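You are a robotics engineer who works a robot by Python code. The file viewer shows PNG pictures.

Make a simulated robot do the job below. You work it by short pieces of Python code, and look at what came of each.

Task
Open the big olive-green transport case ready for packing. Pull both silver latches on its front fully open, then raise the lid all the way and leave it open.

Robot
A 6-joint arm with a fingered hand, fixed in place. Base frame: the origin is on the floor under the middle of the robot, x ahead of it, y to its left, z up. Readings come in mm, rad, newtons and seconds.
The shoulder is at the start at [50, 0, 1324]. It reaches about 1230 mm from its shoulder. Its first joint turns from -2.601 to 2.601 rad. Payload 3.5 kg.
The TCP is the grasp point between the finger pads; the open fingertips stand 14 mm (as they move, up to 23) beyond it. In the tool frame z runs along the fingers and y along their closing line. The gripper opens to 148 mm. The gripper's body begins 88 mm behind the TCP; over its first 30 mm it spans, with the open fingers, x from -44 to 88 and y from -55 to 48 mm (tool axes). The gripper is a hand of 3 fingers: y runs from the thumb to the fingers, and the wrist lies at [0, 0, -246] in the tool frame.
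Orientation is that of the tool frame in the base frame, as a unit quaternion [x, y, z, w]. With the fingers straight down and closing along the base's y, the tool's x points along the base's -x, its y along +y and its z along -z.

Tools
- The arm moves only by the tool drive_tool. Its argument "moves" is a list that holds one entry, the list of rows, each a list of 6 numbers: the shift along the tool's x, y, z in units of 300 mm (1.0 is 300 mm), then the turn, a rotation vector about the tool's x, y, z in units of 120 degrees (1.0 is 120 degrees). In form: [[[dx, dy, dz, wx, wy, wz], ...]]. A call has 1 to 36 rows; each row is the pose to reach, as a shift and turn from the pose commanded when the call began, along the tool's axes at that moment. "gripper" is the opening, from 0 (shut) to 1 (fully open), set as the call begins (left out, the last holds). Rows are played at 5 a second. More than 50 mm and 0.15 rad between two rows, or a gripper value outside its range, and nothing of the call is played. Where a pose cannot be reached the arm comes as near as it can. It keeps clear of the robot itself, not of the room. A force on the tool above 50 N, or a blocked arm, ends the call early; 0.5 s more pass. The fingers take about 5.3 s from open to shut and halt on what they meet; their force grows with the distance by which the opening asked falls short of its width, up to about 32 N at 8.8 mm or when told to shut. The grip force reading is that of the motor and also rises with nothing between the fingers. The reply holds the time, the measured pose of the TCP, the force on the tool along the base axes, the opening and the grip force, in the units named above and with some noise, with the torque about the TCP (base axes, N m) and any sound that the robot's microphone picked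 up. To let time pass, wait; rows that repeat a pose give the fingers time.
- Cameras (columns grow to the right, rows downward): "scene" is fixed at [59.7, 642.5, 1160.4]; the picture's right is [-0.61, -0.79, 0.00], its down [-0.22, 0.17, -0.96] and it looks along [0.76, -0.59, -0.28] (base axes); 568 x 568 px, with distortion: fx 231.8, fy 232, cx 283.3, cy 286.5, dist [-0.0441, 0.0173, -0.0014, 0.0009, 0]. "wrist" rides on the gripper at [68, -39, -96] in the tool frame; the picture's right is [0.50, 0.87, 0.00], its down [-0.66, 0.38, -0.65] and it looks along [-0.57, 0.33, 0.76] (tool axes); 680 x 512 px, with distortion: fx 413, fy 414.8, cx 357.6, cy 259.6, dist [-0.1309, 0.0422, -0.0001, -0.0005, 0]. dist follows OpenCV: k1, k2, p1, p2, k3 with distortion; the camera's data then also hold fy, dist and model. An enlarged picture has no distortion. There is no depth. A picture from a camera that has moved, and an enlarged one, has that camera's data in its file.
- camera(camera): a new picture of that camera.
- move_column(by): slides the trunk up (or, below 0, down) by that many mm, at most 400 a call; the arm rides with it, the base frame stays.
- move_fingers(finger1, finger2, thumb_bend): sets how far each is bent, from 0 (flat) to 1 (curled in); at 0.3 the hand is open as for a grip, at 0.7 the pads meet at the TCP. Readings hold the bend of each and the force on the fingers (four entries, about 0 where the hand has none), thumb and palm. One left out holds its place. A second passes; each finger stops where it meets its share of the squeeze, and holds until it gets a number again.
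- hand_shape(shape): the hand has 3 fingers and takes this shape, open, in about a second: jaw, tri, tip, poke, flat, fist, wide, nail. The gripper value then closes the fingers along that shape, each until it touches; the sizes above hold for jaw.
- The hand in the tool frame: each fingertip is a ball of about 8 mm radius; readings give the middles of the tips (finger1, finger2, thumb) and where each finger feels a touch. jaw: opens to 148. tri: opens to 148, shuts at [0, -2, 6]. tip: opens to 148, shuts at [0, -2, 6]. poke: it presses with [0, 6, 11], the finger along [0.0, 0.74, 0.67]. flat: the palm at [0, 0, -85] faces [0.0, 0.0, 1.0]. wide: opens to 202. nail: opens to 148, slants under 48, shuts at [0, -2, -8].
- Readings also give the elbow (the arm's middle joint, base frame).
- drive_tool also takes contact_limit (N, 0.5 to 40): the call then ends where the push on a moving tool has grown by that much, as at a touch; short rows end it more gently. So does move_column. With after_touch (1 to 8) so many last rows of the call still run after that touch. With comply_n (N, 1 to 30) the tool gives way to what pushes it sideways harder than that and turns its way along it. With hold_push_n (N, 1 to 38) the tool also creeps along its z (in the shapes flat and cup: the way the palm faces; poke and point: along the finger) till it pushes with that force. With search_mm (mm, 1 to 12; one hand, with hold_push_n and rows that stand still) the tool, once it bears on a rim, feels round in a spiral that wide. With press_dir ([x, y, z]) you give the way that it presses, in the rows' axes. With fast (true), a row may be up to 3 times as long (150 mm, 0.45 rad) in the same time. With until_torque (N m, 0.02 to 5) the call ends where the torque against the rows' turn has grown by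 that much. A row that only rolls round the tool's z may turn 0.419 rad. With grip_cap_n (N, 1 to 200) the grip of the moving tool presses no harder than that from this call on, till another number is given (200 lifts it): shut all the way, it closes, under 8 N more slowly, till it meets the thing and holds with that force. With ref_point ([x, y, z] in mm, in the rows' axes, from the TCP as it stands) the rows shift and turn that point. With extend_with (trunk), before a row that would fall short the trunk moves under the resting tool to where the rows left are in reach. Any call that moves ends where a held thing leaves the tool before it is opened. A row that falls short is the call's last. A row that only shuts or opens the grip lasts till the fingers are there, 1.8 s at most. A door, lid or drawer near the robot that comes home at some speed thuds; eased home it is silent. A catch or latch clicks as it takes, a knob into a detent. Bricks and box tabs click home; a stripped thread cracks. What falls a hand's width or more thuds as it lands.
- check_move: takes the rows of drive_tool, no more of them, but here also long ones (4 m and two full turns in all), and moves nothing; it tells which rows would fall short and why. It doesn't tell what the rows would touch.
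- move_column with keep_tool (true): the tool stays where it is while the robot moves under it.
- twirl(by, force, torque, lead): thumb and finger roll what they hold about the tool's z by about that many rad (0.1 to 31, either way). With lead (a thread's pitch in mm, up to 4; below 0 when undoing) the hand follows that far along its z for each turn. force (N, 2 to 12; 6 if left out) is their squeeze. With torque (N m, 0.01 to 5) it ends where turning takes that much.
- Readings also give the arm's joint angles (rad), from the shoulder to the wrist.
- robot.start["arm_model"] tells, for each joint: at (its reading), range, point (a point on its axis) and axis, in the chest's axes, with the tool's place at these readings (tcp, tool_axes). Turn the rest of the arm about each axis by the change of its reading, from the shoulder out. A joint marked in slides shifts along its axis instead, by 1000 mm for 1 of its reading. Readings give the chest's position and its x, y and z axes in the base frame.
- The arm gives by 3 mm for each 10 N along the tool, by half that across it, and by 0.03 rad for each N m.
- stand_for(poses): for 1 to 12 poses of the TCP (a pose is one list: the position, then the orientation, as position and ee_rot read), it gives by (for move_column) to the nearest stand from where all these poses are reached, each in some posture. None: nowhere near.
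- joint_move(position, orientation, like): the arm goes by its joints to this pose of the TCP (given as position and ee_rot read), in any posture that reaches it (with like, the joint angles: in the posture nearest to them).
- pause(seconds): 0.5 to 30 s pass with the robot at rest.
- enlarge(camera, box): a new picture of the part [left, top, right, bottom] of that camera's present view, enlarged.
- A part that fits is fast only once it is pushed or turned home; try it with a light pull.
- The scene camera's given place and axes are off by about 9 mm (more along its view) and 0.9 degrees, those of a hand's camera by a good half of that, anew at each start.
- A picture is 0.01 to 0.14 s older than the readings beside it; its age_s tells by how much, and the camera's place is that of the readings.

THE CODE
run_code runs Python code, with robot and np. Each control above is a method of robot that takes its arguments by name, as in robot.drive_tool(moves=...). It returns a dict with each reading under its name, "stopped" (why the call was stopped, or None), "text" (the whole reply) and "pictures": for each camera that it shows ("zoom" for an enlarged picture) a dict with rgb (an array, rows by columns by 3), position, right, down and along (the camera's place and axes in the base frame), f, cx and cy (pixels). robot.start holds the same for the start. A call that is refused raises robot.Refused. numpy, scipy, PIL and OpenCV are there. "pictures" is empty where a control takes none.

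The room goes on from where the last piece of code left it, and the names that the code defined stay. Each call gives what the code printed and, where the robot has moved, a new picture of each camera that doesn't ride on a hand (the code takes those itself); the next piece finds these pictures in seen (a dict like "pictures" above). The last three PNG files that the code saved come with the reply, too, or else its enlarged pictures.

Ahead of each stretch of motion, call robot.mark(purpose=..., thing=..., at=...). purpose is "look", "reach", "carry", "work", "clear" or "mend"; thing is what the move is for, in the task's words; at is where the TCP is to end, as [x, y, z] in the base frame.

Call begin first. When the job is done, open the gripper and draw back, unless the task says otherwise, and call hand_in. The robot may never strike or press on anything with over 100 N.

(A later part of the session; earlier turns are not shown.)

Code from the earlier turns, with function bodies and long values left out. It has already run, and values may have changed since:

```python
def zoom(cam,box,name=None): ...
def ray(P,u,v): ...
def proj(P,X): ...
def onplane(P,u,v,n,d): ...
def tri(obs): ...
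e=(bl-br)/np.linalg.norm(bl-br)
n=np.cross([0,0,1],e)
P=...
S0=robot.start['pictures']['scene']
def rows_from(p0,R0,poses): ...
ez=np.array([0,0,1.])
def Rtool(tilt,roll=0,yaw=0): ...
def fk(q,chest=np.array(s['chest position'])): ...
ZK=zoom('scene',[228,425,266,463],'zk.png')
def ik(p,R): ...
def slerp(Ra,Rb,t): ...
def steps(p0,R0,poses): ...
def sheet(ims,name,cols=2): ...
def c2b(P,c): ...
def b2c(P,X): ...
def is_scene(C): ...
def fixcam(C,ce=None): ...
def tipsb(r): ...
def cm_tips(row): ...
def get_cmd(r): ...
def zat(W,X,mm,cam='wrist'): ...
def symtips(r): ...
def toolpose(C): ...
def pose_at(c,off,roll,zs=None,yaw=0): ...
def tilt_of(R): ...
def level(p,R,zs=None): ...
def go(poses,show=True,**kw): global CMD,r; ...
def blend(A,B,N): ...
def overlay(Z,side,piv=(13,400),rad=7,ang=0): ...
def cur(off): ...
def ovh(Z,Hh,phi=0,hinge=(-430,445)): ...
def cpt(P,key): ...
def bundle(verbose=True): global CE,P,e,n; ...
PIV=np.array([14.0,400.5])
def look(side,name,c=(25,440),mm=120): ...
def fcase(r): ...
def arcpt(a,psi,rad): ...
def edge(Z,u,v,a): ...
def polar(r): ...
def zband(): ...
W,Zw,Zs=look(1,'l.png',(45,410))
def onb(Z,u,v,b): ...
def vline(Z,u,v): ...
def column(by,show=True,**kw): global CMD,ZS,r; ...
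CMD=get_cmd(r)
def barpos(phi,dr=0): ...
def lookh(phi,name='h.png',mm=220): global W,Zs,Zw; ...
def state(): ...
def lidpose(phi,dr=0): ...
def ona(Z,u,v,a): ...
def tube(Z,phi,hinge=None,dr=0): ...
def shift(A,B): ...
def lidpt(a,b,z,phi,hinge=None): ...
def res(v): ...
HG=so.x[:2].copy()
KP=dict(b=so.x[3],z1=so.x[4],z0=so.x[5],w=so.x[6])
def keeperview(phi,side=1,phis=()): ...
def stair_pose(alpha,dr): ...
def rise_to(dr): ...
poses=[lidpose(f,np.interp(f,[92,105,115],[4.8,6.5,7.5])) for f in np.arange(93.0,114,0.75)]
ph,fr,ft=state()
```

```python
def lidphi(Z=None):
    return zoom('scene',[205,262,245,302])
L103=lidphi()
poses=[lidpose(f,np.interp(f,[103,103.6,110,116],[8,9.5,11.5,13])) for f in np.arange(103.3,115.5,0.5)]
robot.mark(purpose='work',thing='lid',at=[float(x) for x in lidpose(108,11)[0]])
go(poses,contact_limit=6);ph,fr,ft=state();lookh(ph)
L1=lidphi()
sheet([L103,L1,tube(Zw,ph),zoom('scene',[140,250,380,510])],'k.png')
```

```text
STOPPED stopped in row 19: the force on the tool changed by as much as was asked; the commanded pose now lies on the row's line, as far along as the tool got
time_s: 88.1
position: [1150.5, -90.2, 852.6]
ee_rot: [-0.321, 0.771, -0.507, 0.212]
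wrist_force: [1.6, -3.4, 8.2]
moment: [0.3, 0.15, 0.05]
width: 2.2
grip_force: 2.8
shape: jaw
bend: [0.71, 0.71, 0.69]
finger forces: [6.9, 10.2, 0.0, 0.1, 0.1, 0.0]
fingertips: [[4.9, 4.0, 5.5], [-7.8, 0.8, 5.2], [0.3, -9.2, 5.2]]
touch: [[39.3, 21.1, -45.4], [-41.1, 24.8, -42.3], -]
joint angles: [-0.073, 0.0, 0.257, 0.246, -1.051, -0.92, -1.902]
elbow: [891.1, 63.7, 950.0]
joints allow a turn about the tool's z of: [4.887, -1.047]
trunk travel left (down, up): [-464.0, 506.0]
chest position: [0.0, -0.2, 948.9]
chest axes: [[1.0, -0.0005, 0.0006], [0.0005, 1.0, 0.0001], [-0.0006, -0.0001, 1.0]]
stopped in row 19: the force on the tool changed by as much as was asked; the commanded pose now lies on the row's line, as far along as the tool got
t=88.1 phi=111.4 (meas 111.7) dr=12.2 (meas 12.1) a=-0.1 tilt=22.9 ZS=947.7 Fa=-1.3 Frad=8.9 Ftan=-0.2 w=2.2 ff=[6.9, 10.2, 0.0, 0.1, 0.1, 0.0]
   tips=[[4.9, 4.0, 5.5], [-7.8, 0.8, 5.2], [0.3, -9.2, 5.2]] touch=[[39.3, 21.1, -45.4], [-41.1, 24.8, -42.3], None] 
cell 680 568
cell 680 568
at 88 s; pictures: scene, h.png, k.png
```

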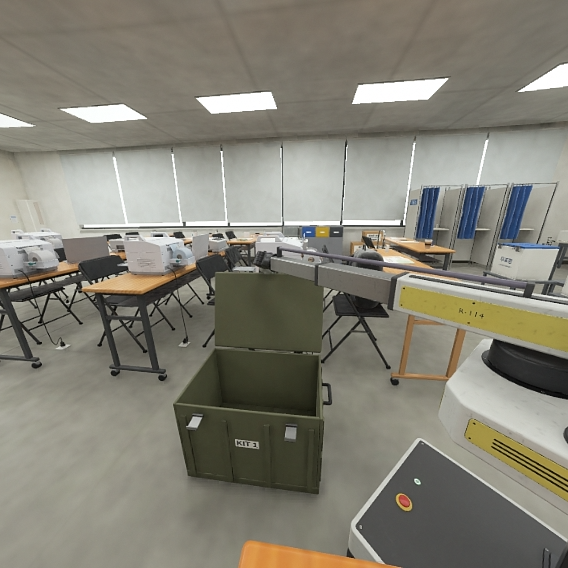

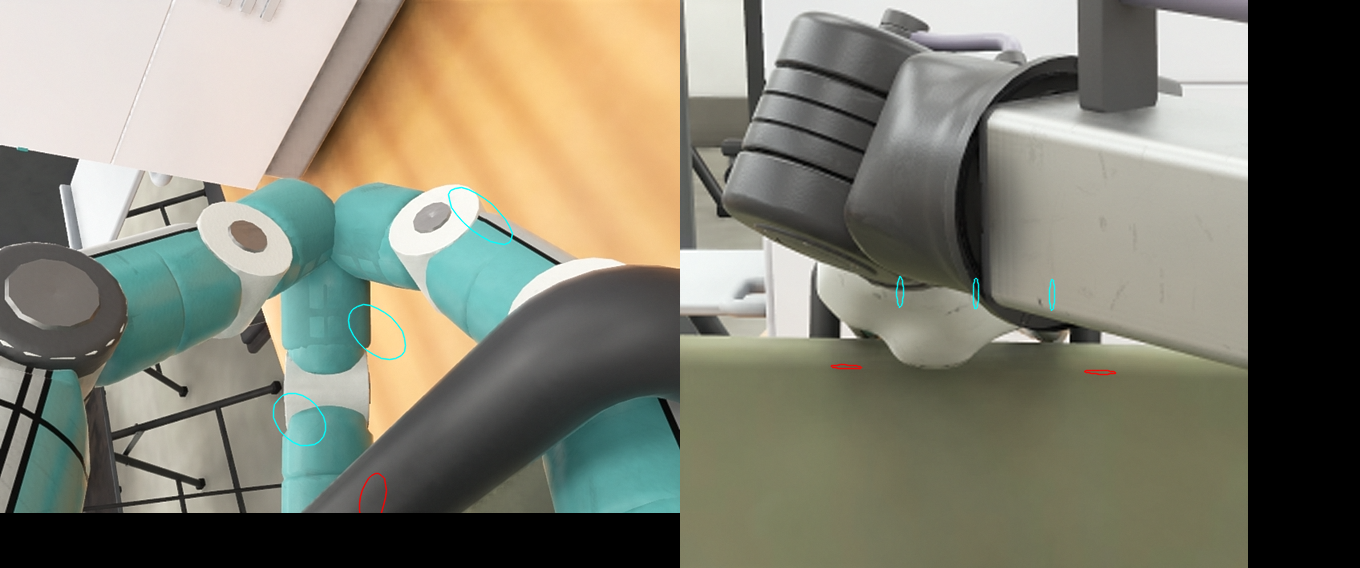

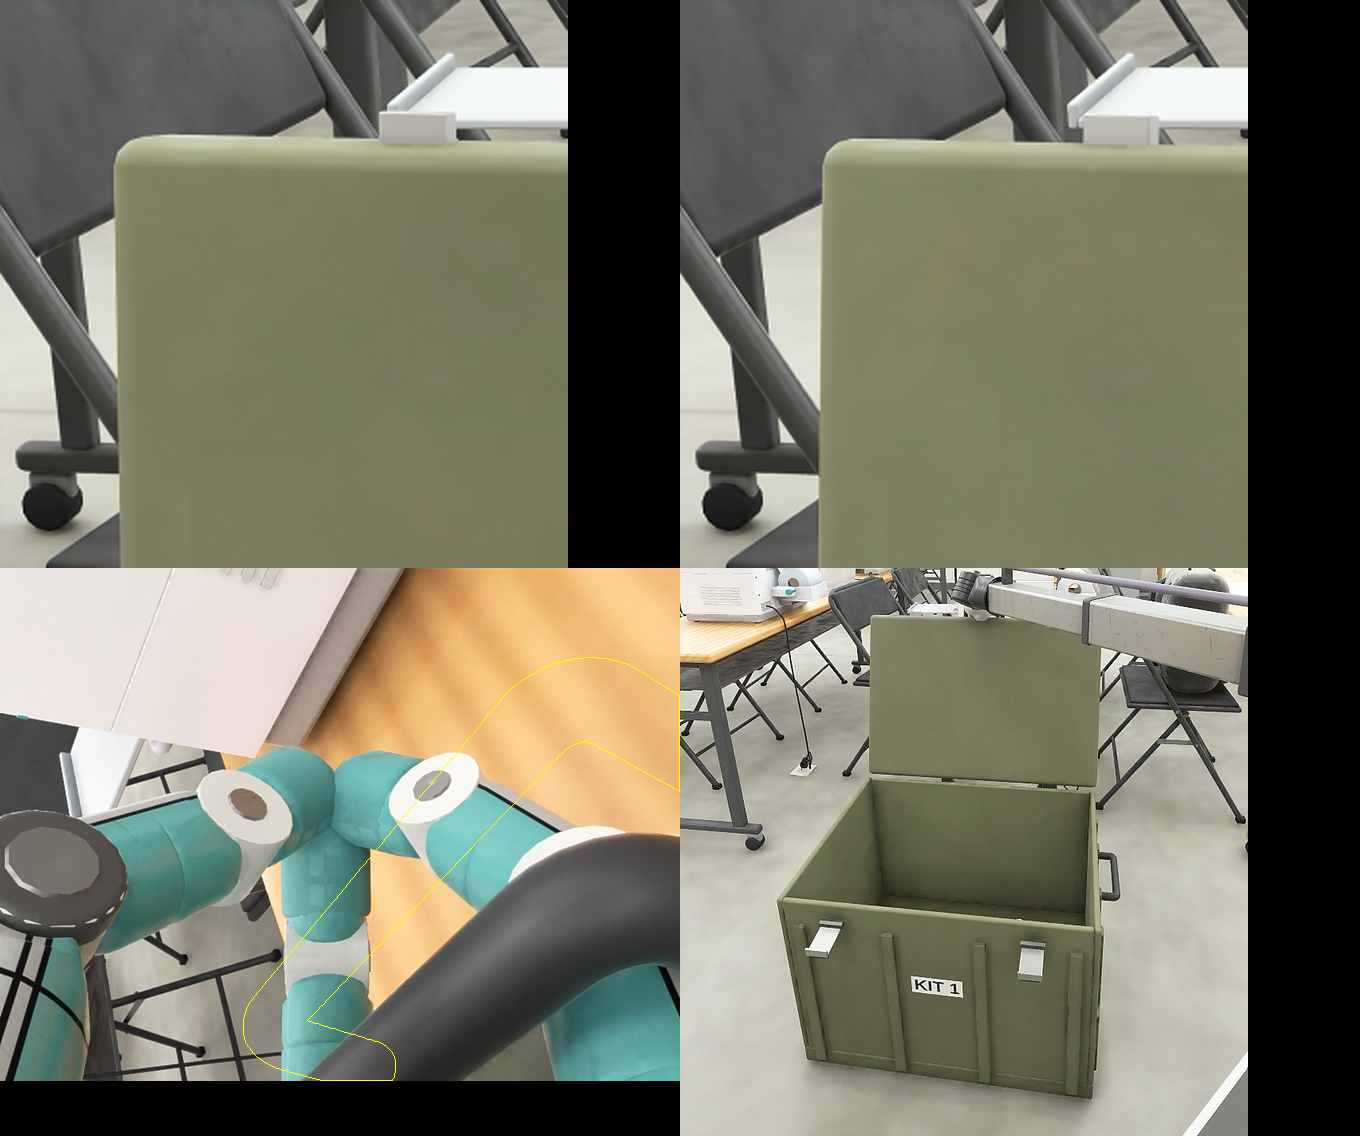

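```python
HG2=np.array([-434.,427.])
for hg in (HG,HG2):
    for f in (102,103,104,105,106,107):
        print(hg,f,proj(fixcam(L1),c2b(P,lidpt(P['La']+KP['w'],KP['b'],KP['z0'],f,hg)))[0])
print('seen',(380,111),(404,116))
pp,RR=toolpose(W)
for f in (104,105,106): X=c2b(P,lidpt(0,P['hb'],P['hz'],f,HG2));print(f,RR.T@(X-pp),CMD[1].T@(X-CMD[0]))
print(zband(),ik(*CMD))
Zfull=zoom('wrist',[0,0,680,512]);Zlow=zoom('wrist',[260,200,680,512])
sheet([tube(Zfull,104,HG2),tube(Zfull,105,HG2),Zlow,W],'k.png')
print(shift(ZK,zoom('scene',[228,425,266,463])))
```

```text
[-425.243  432.13 ] 102 [372.574 126.202]
[-425.243  432.13 ] 103 [379.331 126.233]
[-425.243  432.13 ] 104 [386.007 126.6  ]
[-425.243  432.13 ] 105 [392.601 127.298]
[-425.243  432.13 ] 106 [399.112 128.32 ]
[-425.243  432.13 ] 107 [405.54  129.661]
[-434.  427.] 102 [385.435 111.151]
[-434.  427.] 103 [392.177 111.488]
[-434.  427.] 104 [398.835 112.161]
[-434.  427.] 105 [405.409 113.164]
[-434.  427.] 106 [411.898 114.491]
[-434.  427.] 107 [418.303 116.135]
seen (380, 111) (404, 116)
104 [ -1.752   3.184 -59.133] [  0.684   4.128 -57.73 ]
105 [ -1.694   2.452 -51.007] [  0.684   3.467 -49.598]
106 [ -1.636   1.862 -42.869] [  0.685   2.947 -41.456]
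[np.float64(945.1461872698793), np.float64(952.6461872698793)] (array([-0.076,  0.   ,  0.251,  0.251, -1.064, -0.928, -1.892]), np.float64(942.3235938006185), np.float64(949.2711872698793))
cell 680 513
((0.04135689072211335, -0.06488752876009585), 1.0146792278981502)
at 88 s; pictures: scene, k.png
```

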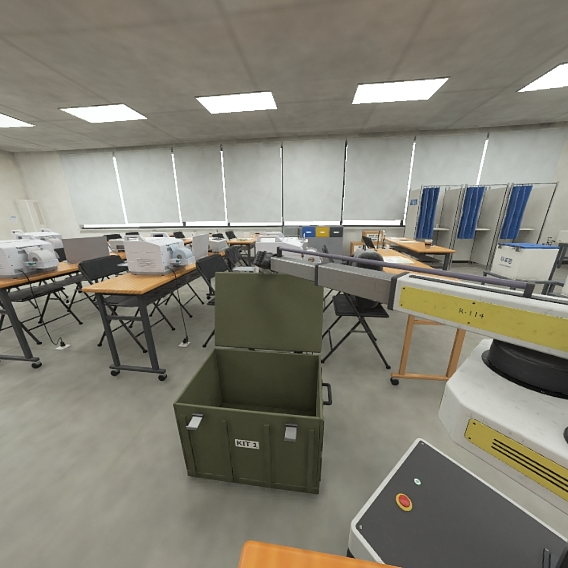

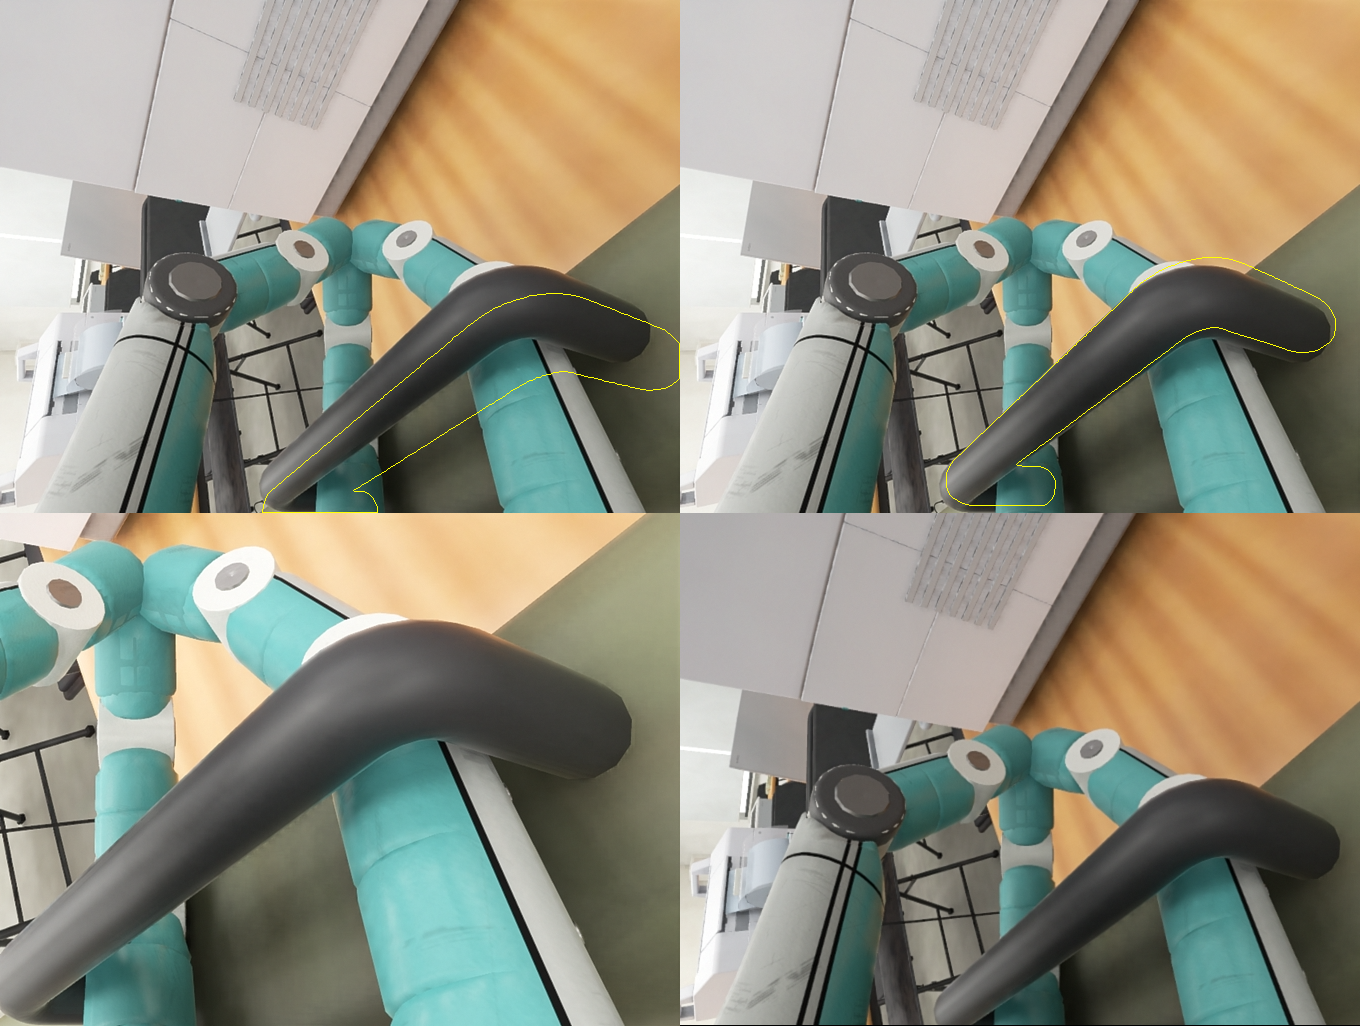

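```python
pr=[b2c(P,onplane(fixcam(W),u,v,ez,z)) for u,v in [(400,112),(450,35)] for z in (695,715)];print(pr,b2c(P,CMD[0]+23*CMD[1][:,2]))
if max(p[1] for p in pr)<-690:
    robot.mark(purpose='clear',thing='lid handle',at=[float(x) for x in CMD[0]])
    r=robot.hand_shape(shape='flat');print(r['text']);state()
    W=robot.camera(camera='wrist')['pictures']['wrist'];Zfull=zoom('wrist',[0,0,680,512]);L2=lidphi()
    sheet([tube(Zfull,104.8,HG2),L2],'k.png')
    pp,RR=toolpose(W);XB=c2b(P,lidpt(0,P['hb'],P['hz'],104.8,HG2));print(RR.T@(XB-pp),CMD[1].T@(XB-CMD[0]))
```

```text
[array([  23.68 , -850.293,  695.   ]), array([  15.281, -825.215,  715.   ]), array([ -50.459, -851.557,  695.   ]), array([ -52.431, -826.37 ,  715.   ])] [   0.689 -652.324  844.688]
time_s: 89.0
position: [1150.1, -89.9, 851.7]
ee_rot: [-0.323, 0.77, -0.509, 0.211]
wrist_force: [-1.1, -2.0, 2.0]
moment: [0.02, 0.11, 0.1]
width: 142.0
grip_force: 0.0
shape: flat
bend: [0.6, 0.6, 0.81]
finger forces: [2.7, 0.0, 0.0, 0.1, 0.0, 0.0]
fingertips: [[16.6, 11.2, 14.2], [-18.3, 8.2, 13.8], [-0.5, 30.0, -8.6]]
touch: [[30.9, 27.4, -36.2], -, -]
joint angles: [-0.073, 0.0, 0.257, 0.246, -1.054, -0.922, -1.906]
elbow: [890.1, 60.7, 952.0]
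trunk travel left (down, up): [-464.0, 506.0]
chest position: [0.1, -0.1, 948.8]
chest axes: [[1.0, 0.0003, 0.0003], [-0.0003, 1.0, 0.0001], [-0.0003, -0.0001, 1.0]]
t=89.0 phi=111.4 (meas 111.6) dr=12.2 (meas 11.0) a=-0.2 tilt=22.9 ZS=947.7 Fa=-2.2 Frad=2.1 Ftan=-0.3 w=142.0 ff=[2.7, 0.0, 0.0, 0.1, 0.0, 0.0]
   tips=[[16.6, 11.2, 14.2], [-18.3, 8.2, 13.8], [-0.5, 30.0, -8.6]] touch=[[30.9, 27.4, -36.2], None, None] 
cell 680 568
[  0.009   2.383 -50.532] [  0.684   3.588 -51.225]
at 89 s; pictures: scene, k.png
```

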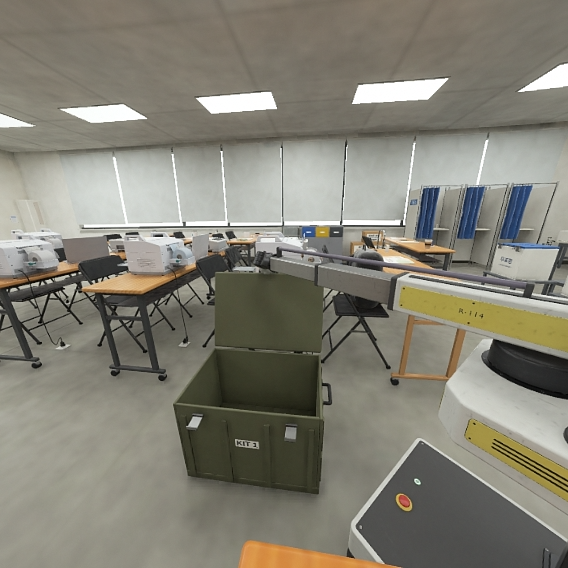

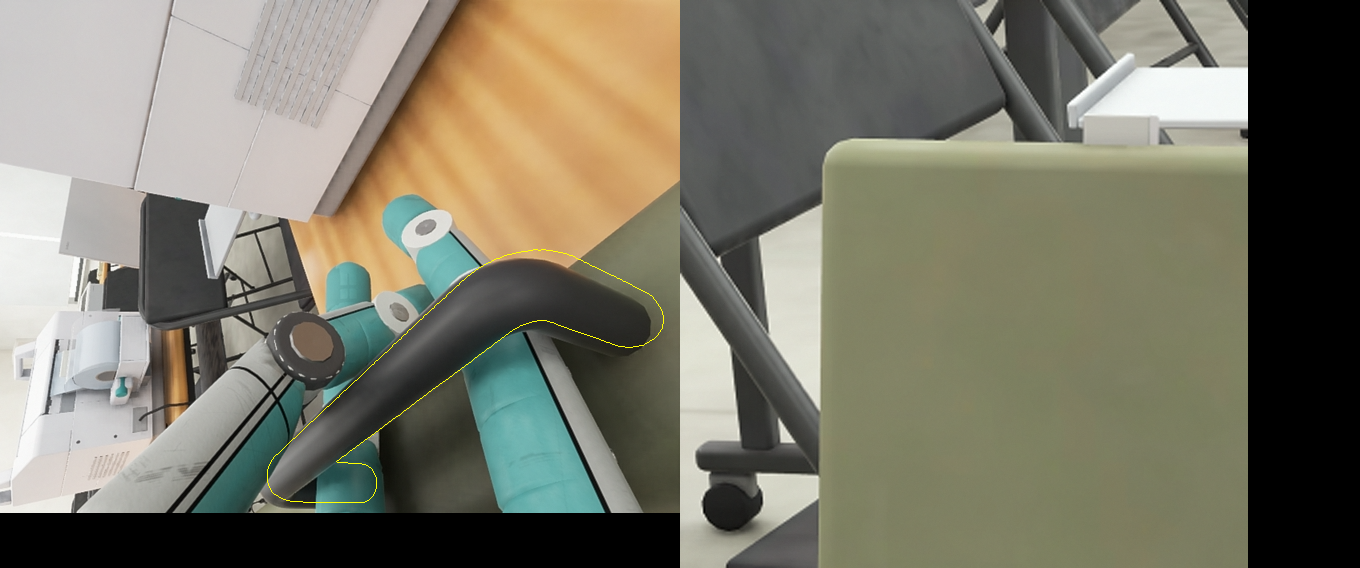

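```python
robot.mark(purpose='clear',thing='lid handle',at=[float(x) for x in CMD[0]])
r=robot.move_fingers(thumb_bend=0.3);print(r['text']);state()
W=robot.camera(camera='wrist')['pictures']['wrist'];Zfull=zoom('wrist',[0,0,680,512]);L2=lidphi()
sheet([tube(Zfull,104.8,HG2),L2],'k.png')
pp,RR=toolpose(W);print(RR.T@(XB-pp),CMD[1].T@(XB-CMD[0]))
```

```text
time_s: 90.3
position: [1149.5, -87.7, 852.8]
ee_rot: [-0.32, 0.77, -0.51, 0.212]
wrist_force: [0.4, 0.0, -0.2]
mean force: [0.14, -0.67, 1.06]
moment: [0.02, 0.0, -0.04]
width: 55.4
grip_force: 0.1
shape: fingers
bend: [0.59, 0.62, 0.32]
finger forces: [0.2, 0.1, 0.1, 0.0, 0.1, 0.0]
fingertips: [[14.1, 14.6, 14.7], [-13.8, 7.2, 14.0], [-1.1, -55.3, 13.5]]
joint angles: [-0.075, 0.0, 0.257, 0.246, -1.061, -0.923, -1.897]
elbow: [886.2, 61.9, 949.7]
trunk travel left (down, up): [-464.0, 506.0]
chest position: [0.4, -0.0, 948.9]
chest axes: [[1.0, 0.0001, 0.0], [-0.0001, 1.0, -0.0001], [0.0, 0.0001, 1.0]]
t=90.3 phi=111.4 (meas 111.4) dr=12.2 (meas 11.2) a=1.0 tilt=22.9 ZS=947.7 Fa=-0.4 Frad=1.2 Ftan=0.1 w=55.4 ff=[0.2, 0.1, 0.1, 0.0, 0.1, 0.0]
   tips=[[14.1, 14.6, 14.7], [-13.8, 7.2, 14.0], [-1.1, -55.3, 13.5]] touch=None 
cell 680 568
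[  0.93    2.84  -50.076] [  0.684   3.588 -51.225]
at 90 s; pictures: scene, k.png
```

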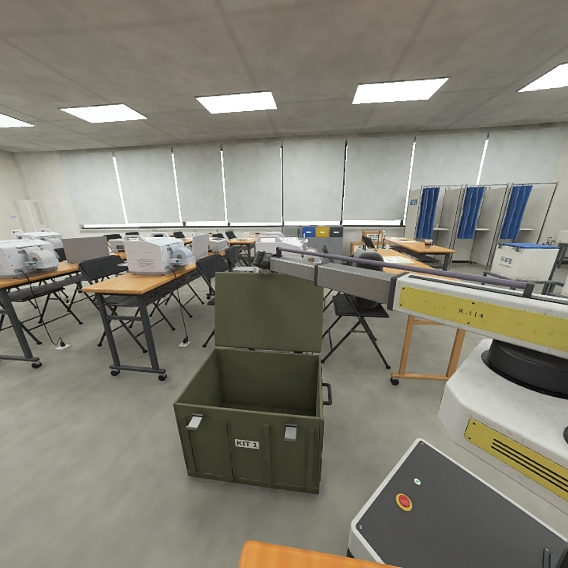

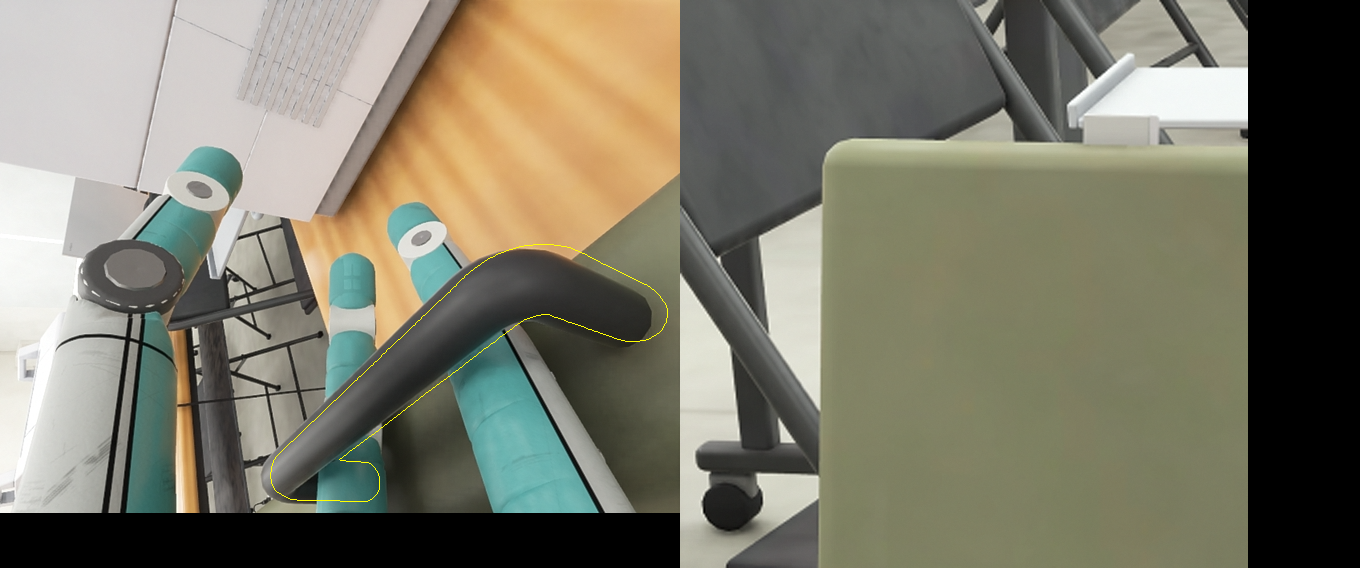

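```python
ZS=948.9;BC=b2c(P,XB)
poses=[pose_at(BC,(0.7,np.interp(z,[-50,-30,-10,14,40,60],[3.3,0.7,-1.8,-4.3,-3.5,0]),z),180) for z in (-47,-40,-31,-21,-10,1,12,24,37,52,68)]
end=pose_at(BC+[0,230,20],(0,0,0),180)
robot.mark(purpose='clear',thing='lid handle',at=[float(x) for x in end[0]])
go(poses)
W=robot.camera(camera='wrist')['pictures']['wrist'];Zfull=zoom('wrist',[0,0,680,512]);L3=lidphi()
sheet([tube(Zfull,104.8,HG2),L3],'k.png')
def ledge(L): 
    g=L['rgb'][380:420,100:200].astype(float).mean(0)[:,2];return 100+int(np.argmin(np.diff(g)))
print([ledge(L) for L in (L103,L1,L2,L3)])
```

```text
time_s: 93.0
position: [1069.7, -7.6, 886.5]
ee_rot: [-0.302, 0.731, -0.565, 0.236]
wrist_force: [0.0, -0.4, 0.1]
moment: [0.0, 0.0, 0.02]
width: 85.8
grip_force: 0.1
shape: fingers
bend: [0.59, 0.62, 0.31]
finger forces: [0.0, 0.0, 0.0, 0.1, 0.1, 0.0]
fingertips: [[13.0, 15.0, 14.7], [-13.8, 7.2, 14.0], [-0.5, -84.5, 4.7]]
joint angles: [-0.187, 0.0, 0.218, 0.208, -1.267, -0.991, -1.737]
elbow: [805.2, 142.2, 952.1]
joints allow a turn about the tool's z of: [4.712, -1.222]
trunk travel left (down, up): [-464.0, 506.0]
chest position: [0.5, -0.0, 948.8]
chest axes: [[1.0, 0.0001, -0.0001], [-0.0001, 1.0, 0.0], [0.0001, 0.0, 1.0]]
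cell 680 568
[119, 140, 140, 140]
at 93 s; pictures: scene, k.png
```

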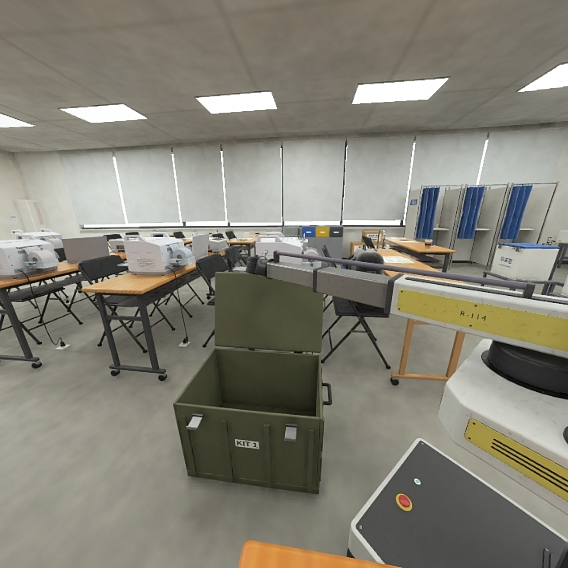

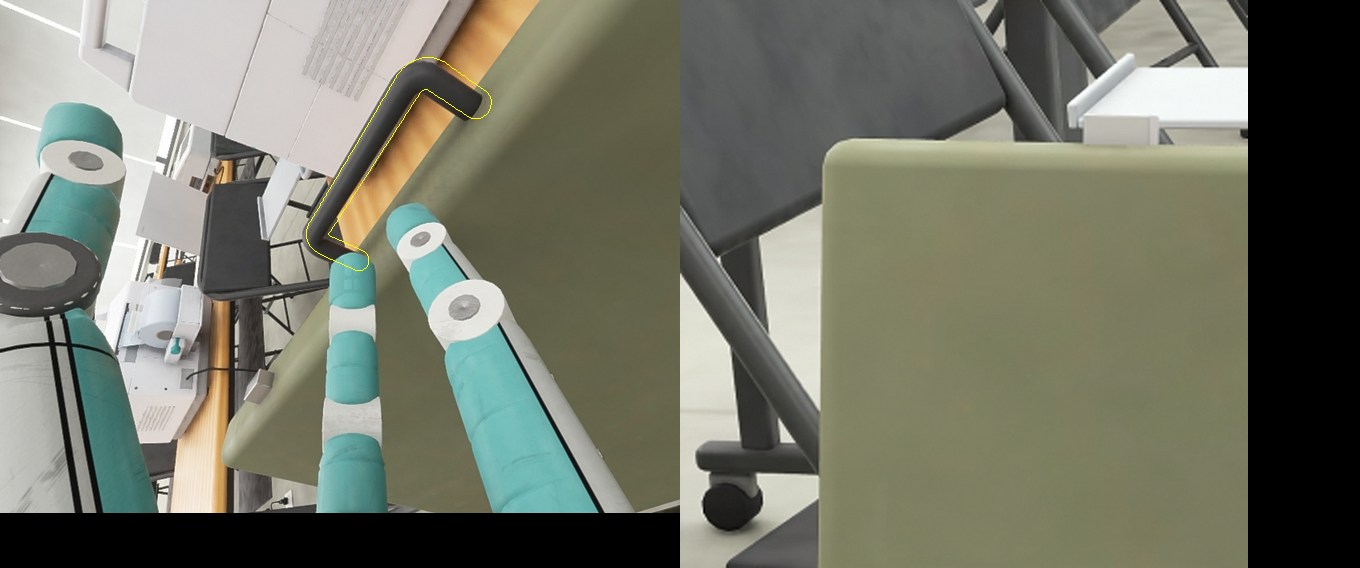

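```python
end=level(CMD[0]+200*n-100*e,CMD[1])
robot.mark(purpose='clear',thing='transport case',at=[float(x) for x in end[0]])
r=robot.hand_shape(shape='jaw')
go(blend(CMD,end,8),gripper=1.0)
L4=lidphi();print(ledge(L4),shift(ZK,zoom('scene',[228,425,266,463])))
A=zat(S0,c2b(P,(P['La'],45,410)),160,'scene');B=zat(S0,c2b(P,(-P['La'],45,410)),160,'scene')
sheet([overlay(A,1,PIV,ang=92),overlay(B,-1,PIV,ang=92),zoom('scene',[130,240,390,510]),L4],'k.png')
```

```text
time_s: 96.0
position: [854.7, 63.4, 887.2]
ee_rot: [-0.302, 0.73, -0.565, 0.237]
wrist_force: [-0.2, -0.2, 0.0]
moment: [-0.01, 0.04, -0.02]
width: 147.8
grip_force: 0.1
shape: jaw
bend: [0.3, 0.3, 0.3]
finger forces: [0.0, 0.0, 0.0, 0.0, 0.0, 0.0]
fingertips: [[71.3, 41.1, 6.3], [-71.0, 40.4, 5.7], [0.8, -82.4, 6.8]]
joint angles: [-0.349, 0.0, 0.124, 0.113, -1.293, -1.145, -1.684]
elbow: [594.4, 195.4, 948.2]
joints allow a turn about the tool's z of: [4.538, -1.222]
trunk travel left (down, up): [-464.0, 506.0]
chest position: [0.4, -0.0, 948.9]
chest axes: [[1.0, 0.0, 0.0], [0.0, 1.0, -0.0001], [0.0, 0.0001, 1.0]]
140 ((0.03236035201666709, -0.05895955709331702), 1.0120389826227854)
cell 568 568
at 96 s; pictures: scene, k.png
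```

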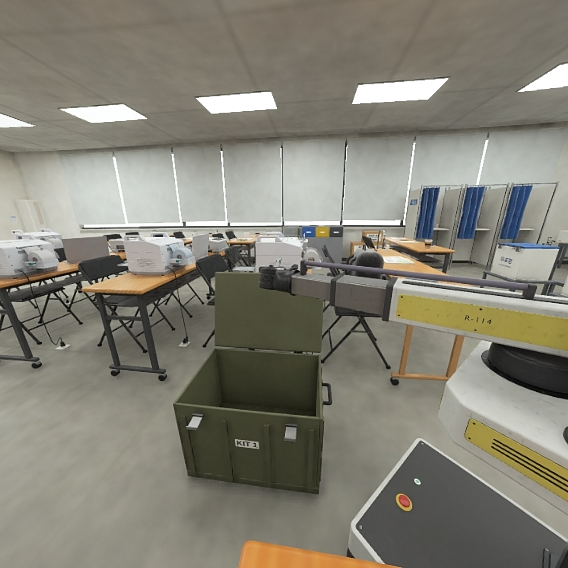

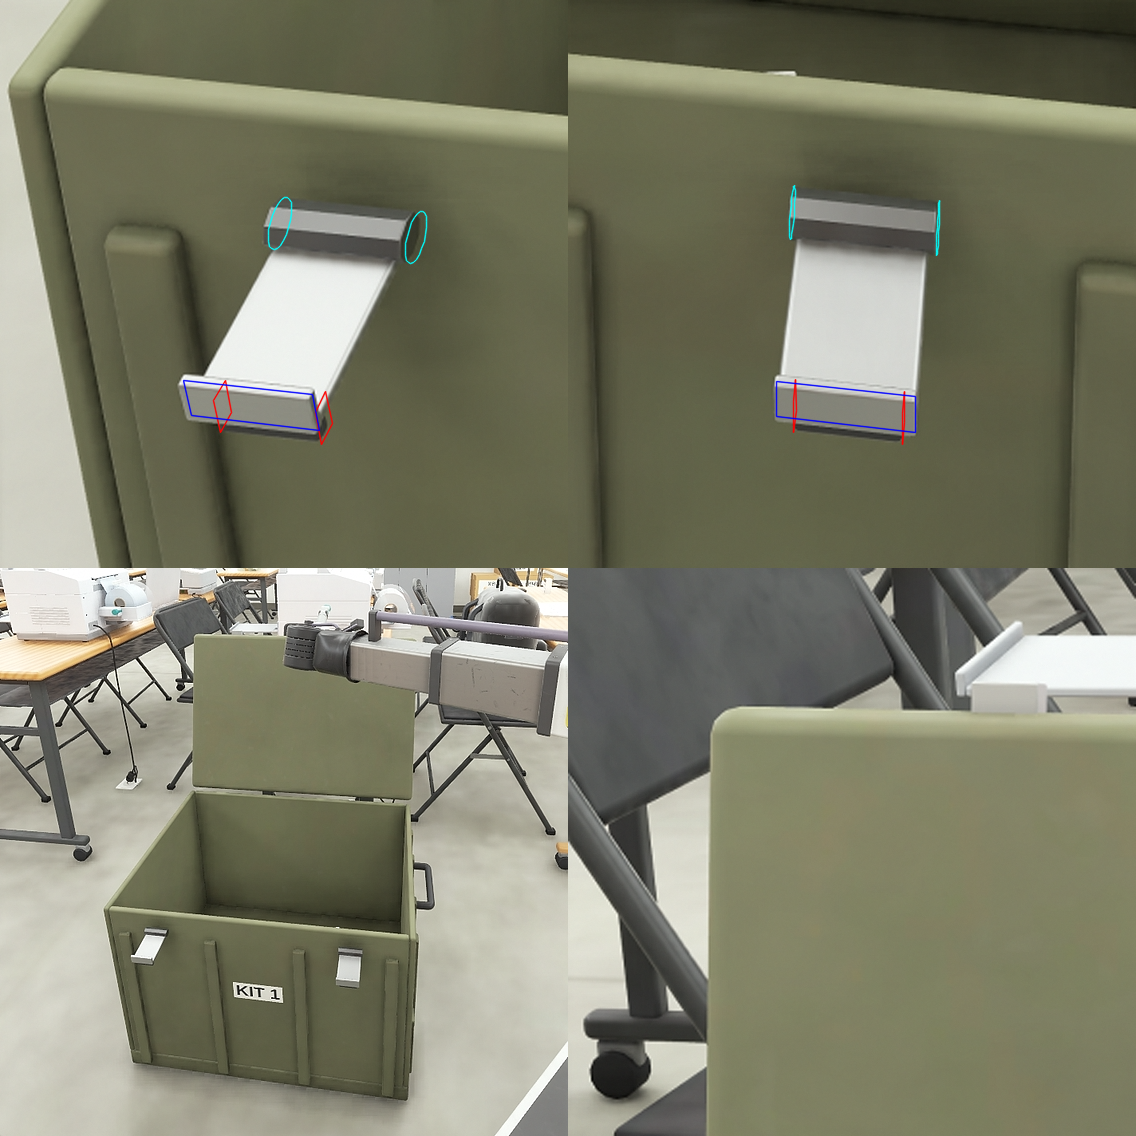

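Request:
hand_in()

```text
Handed in.
```

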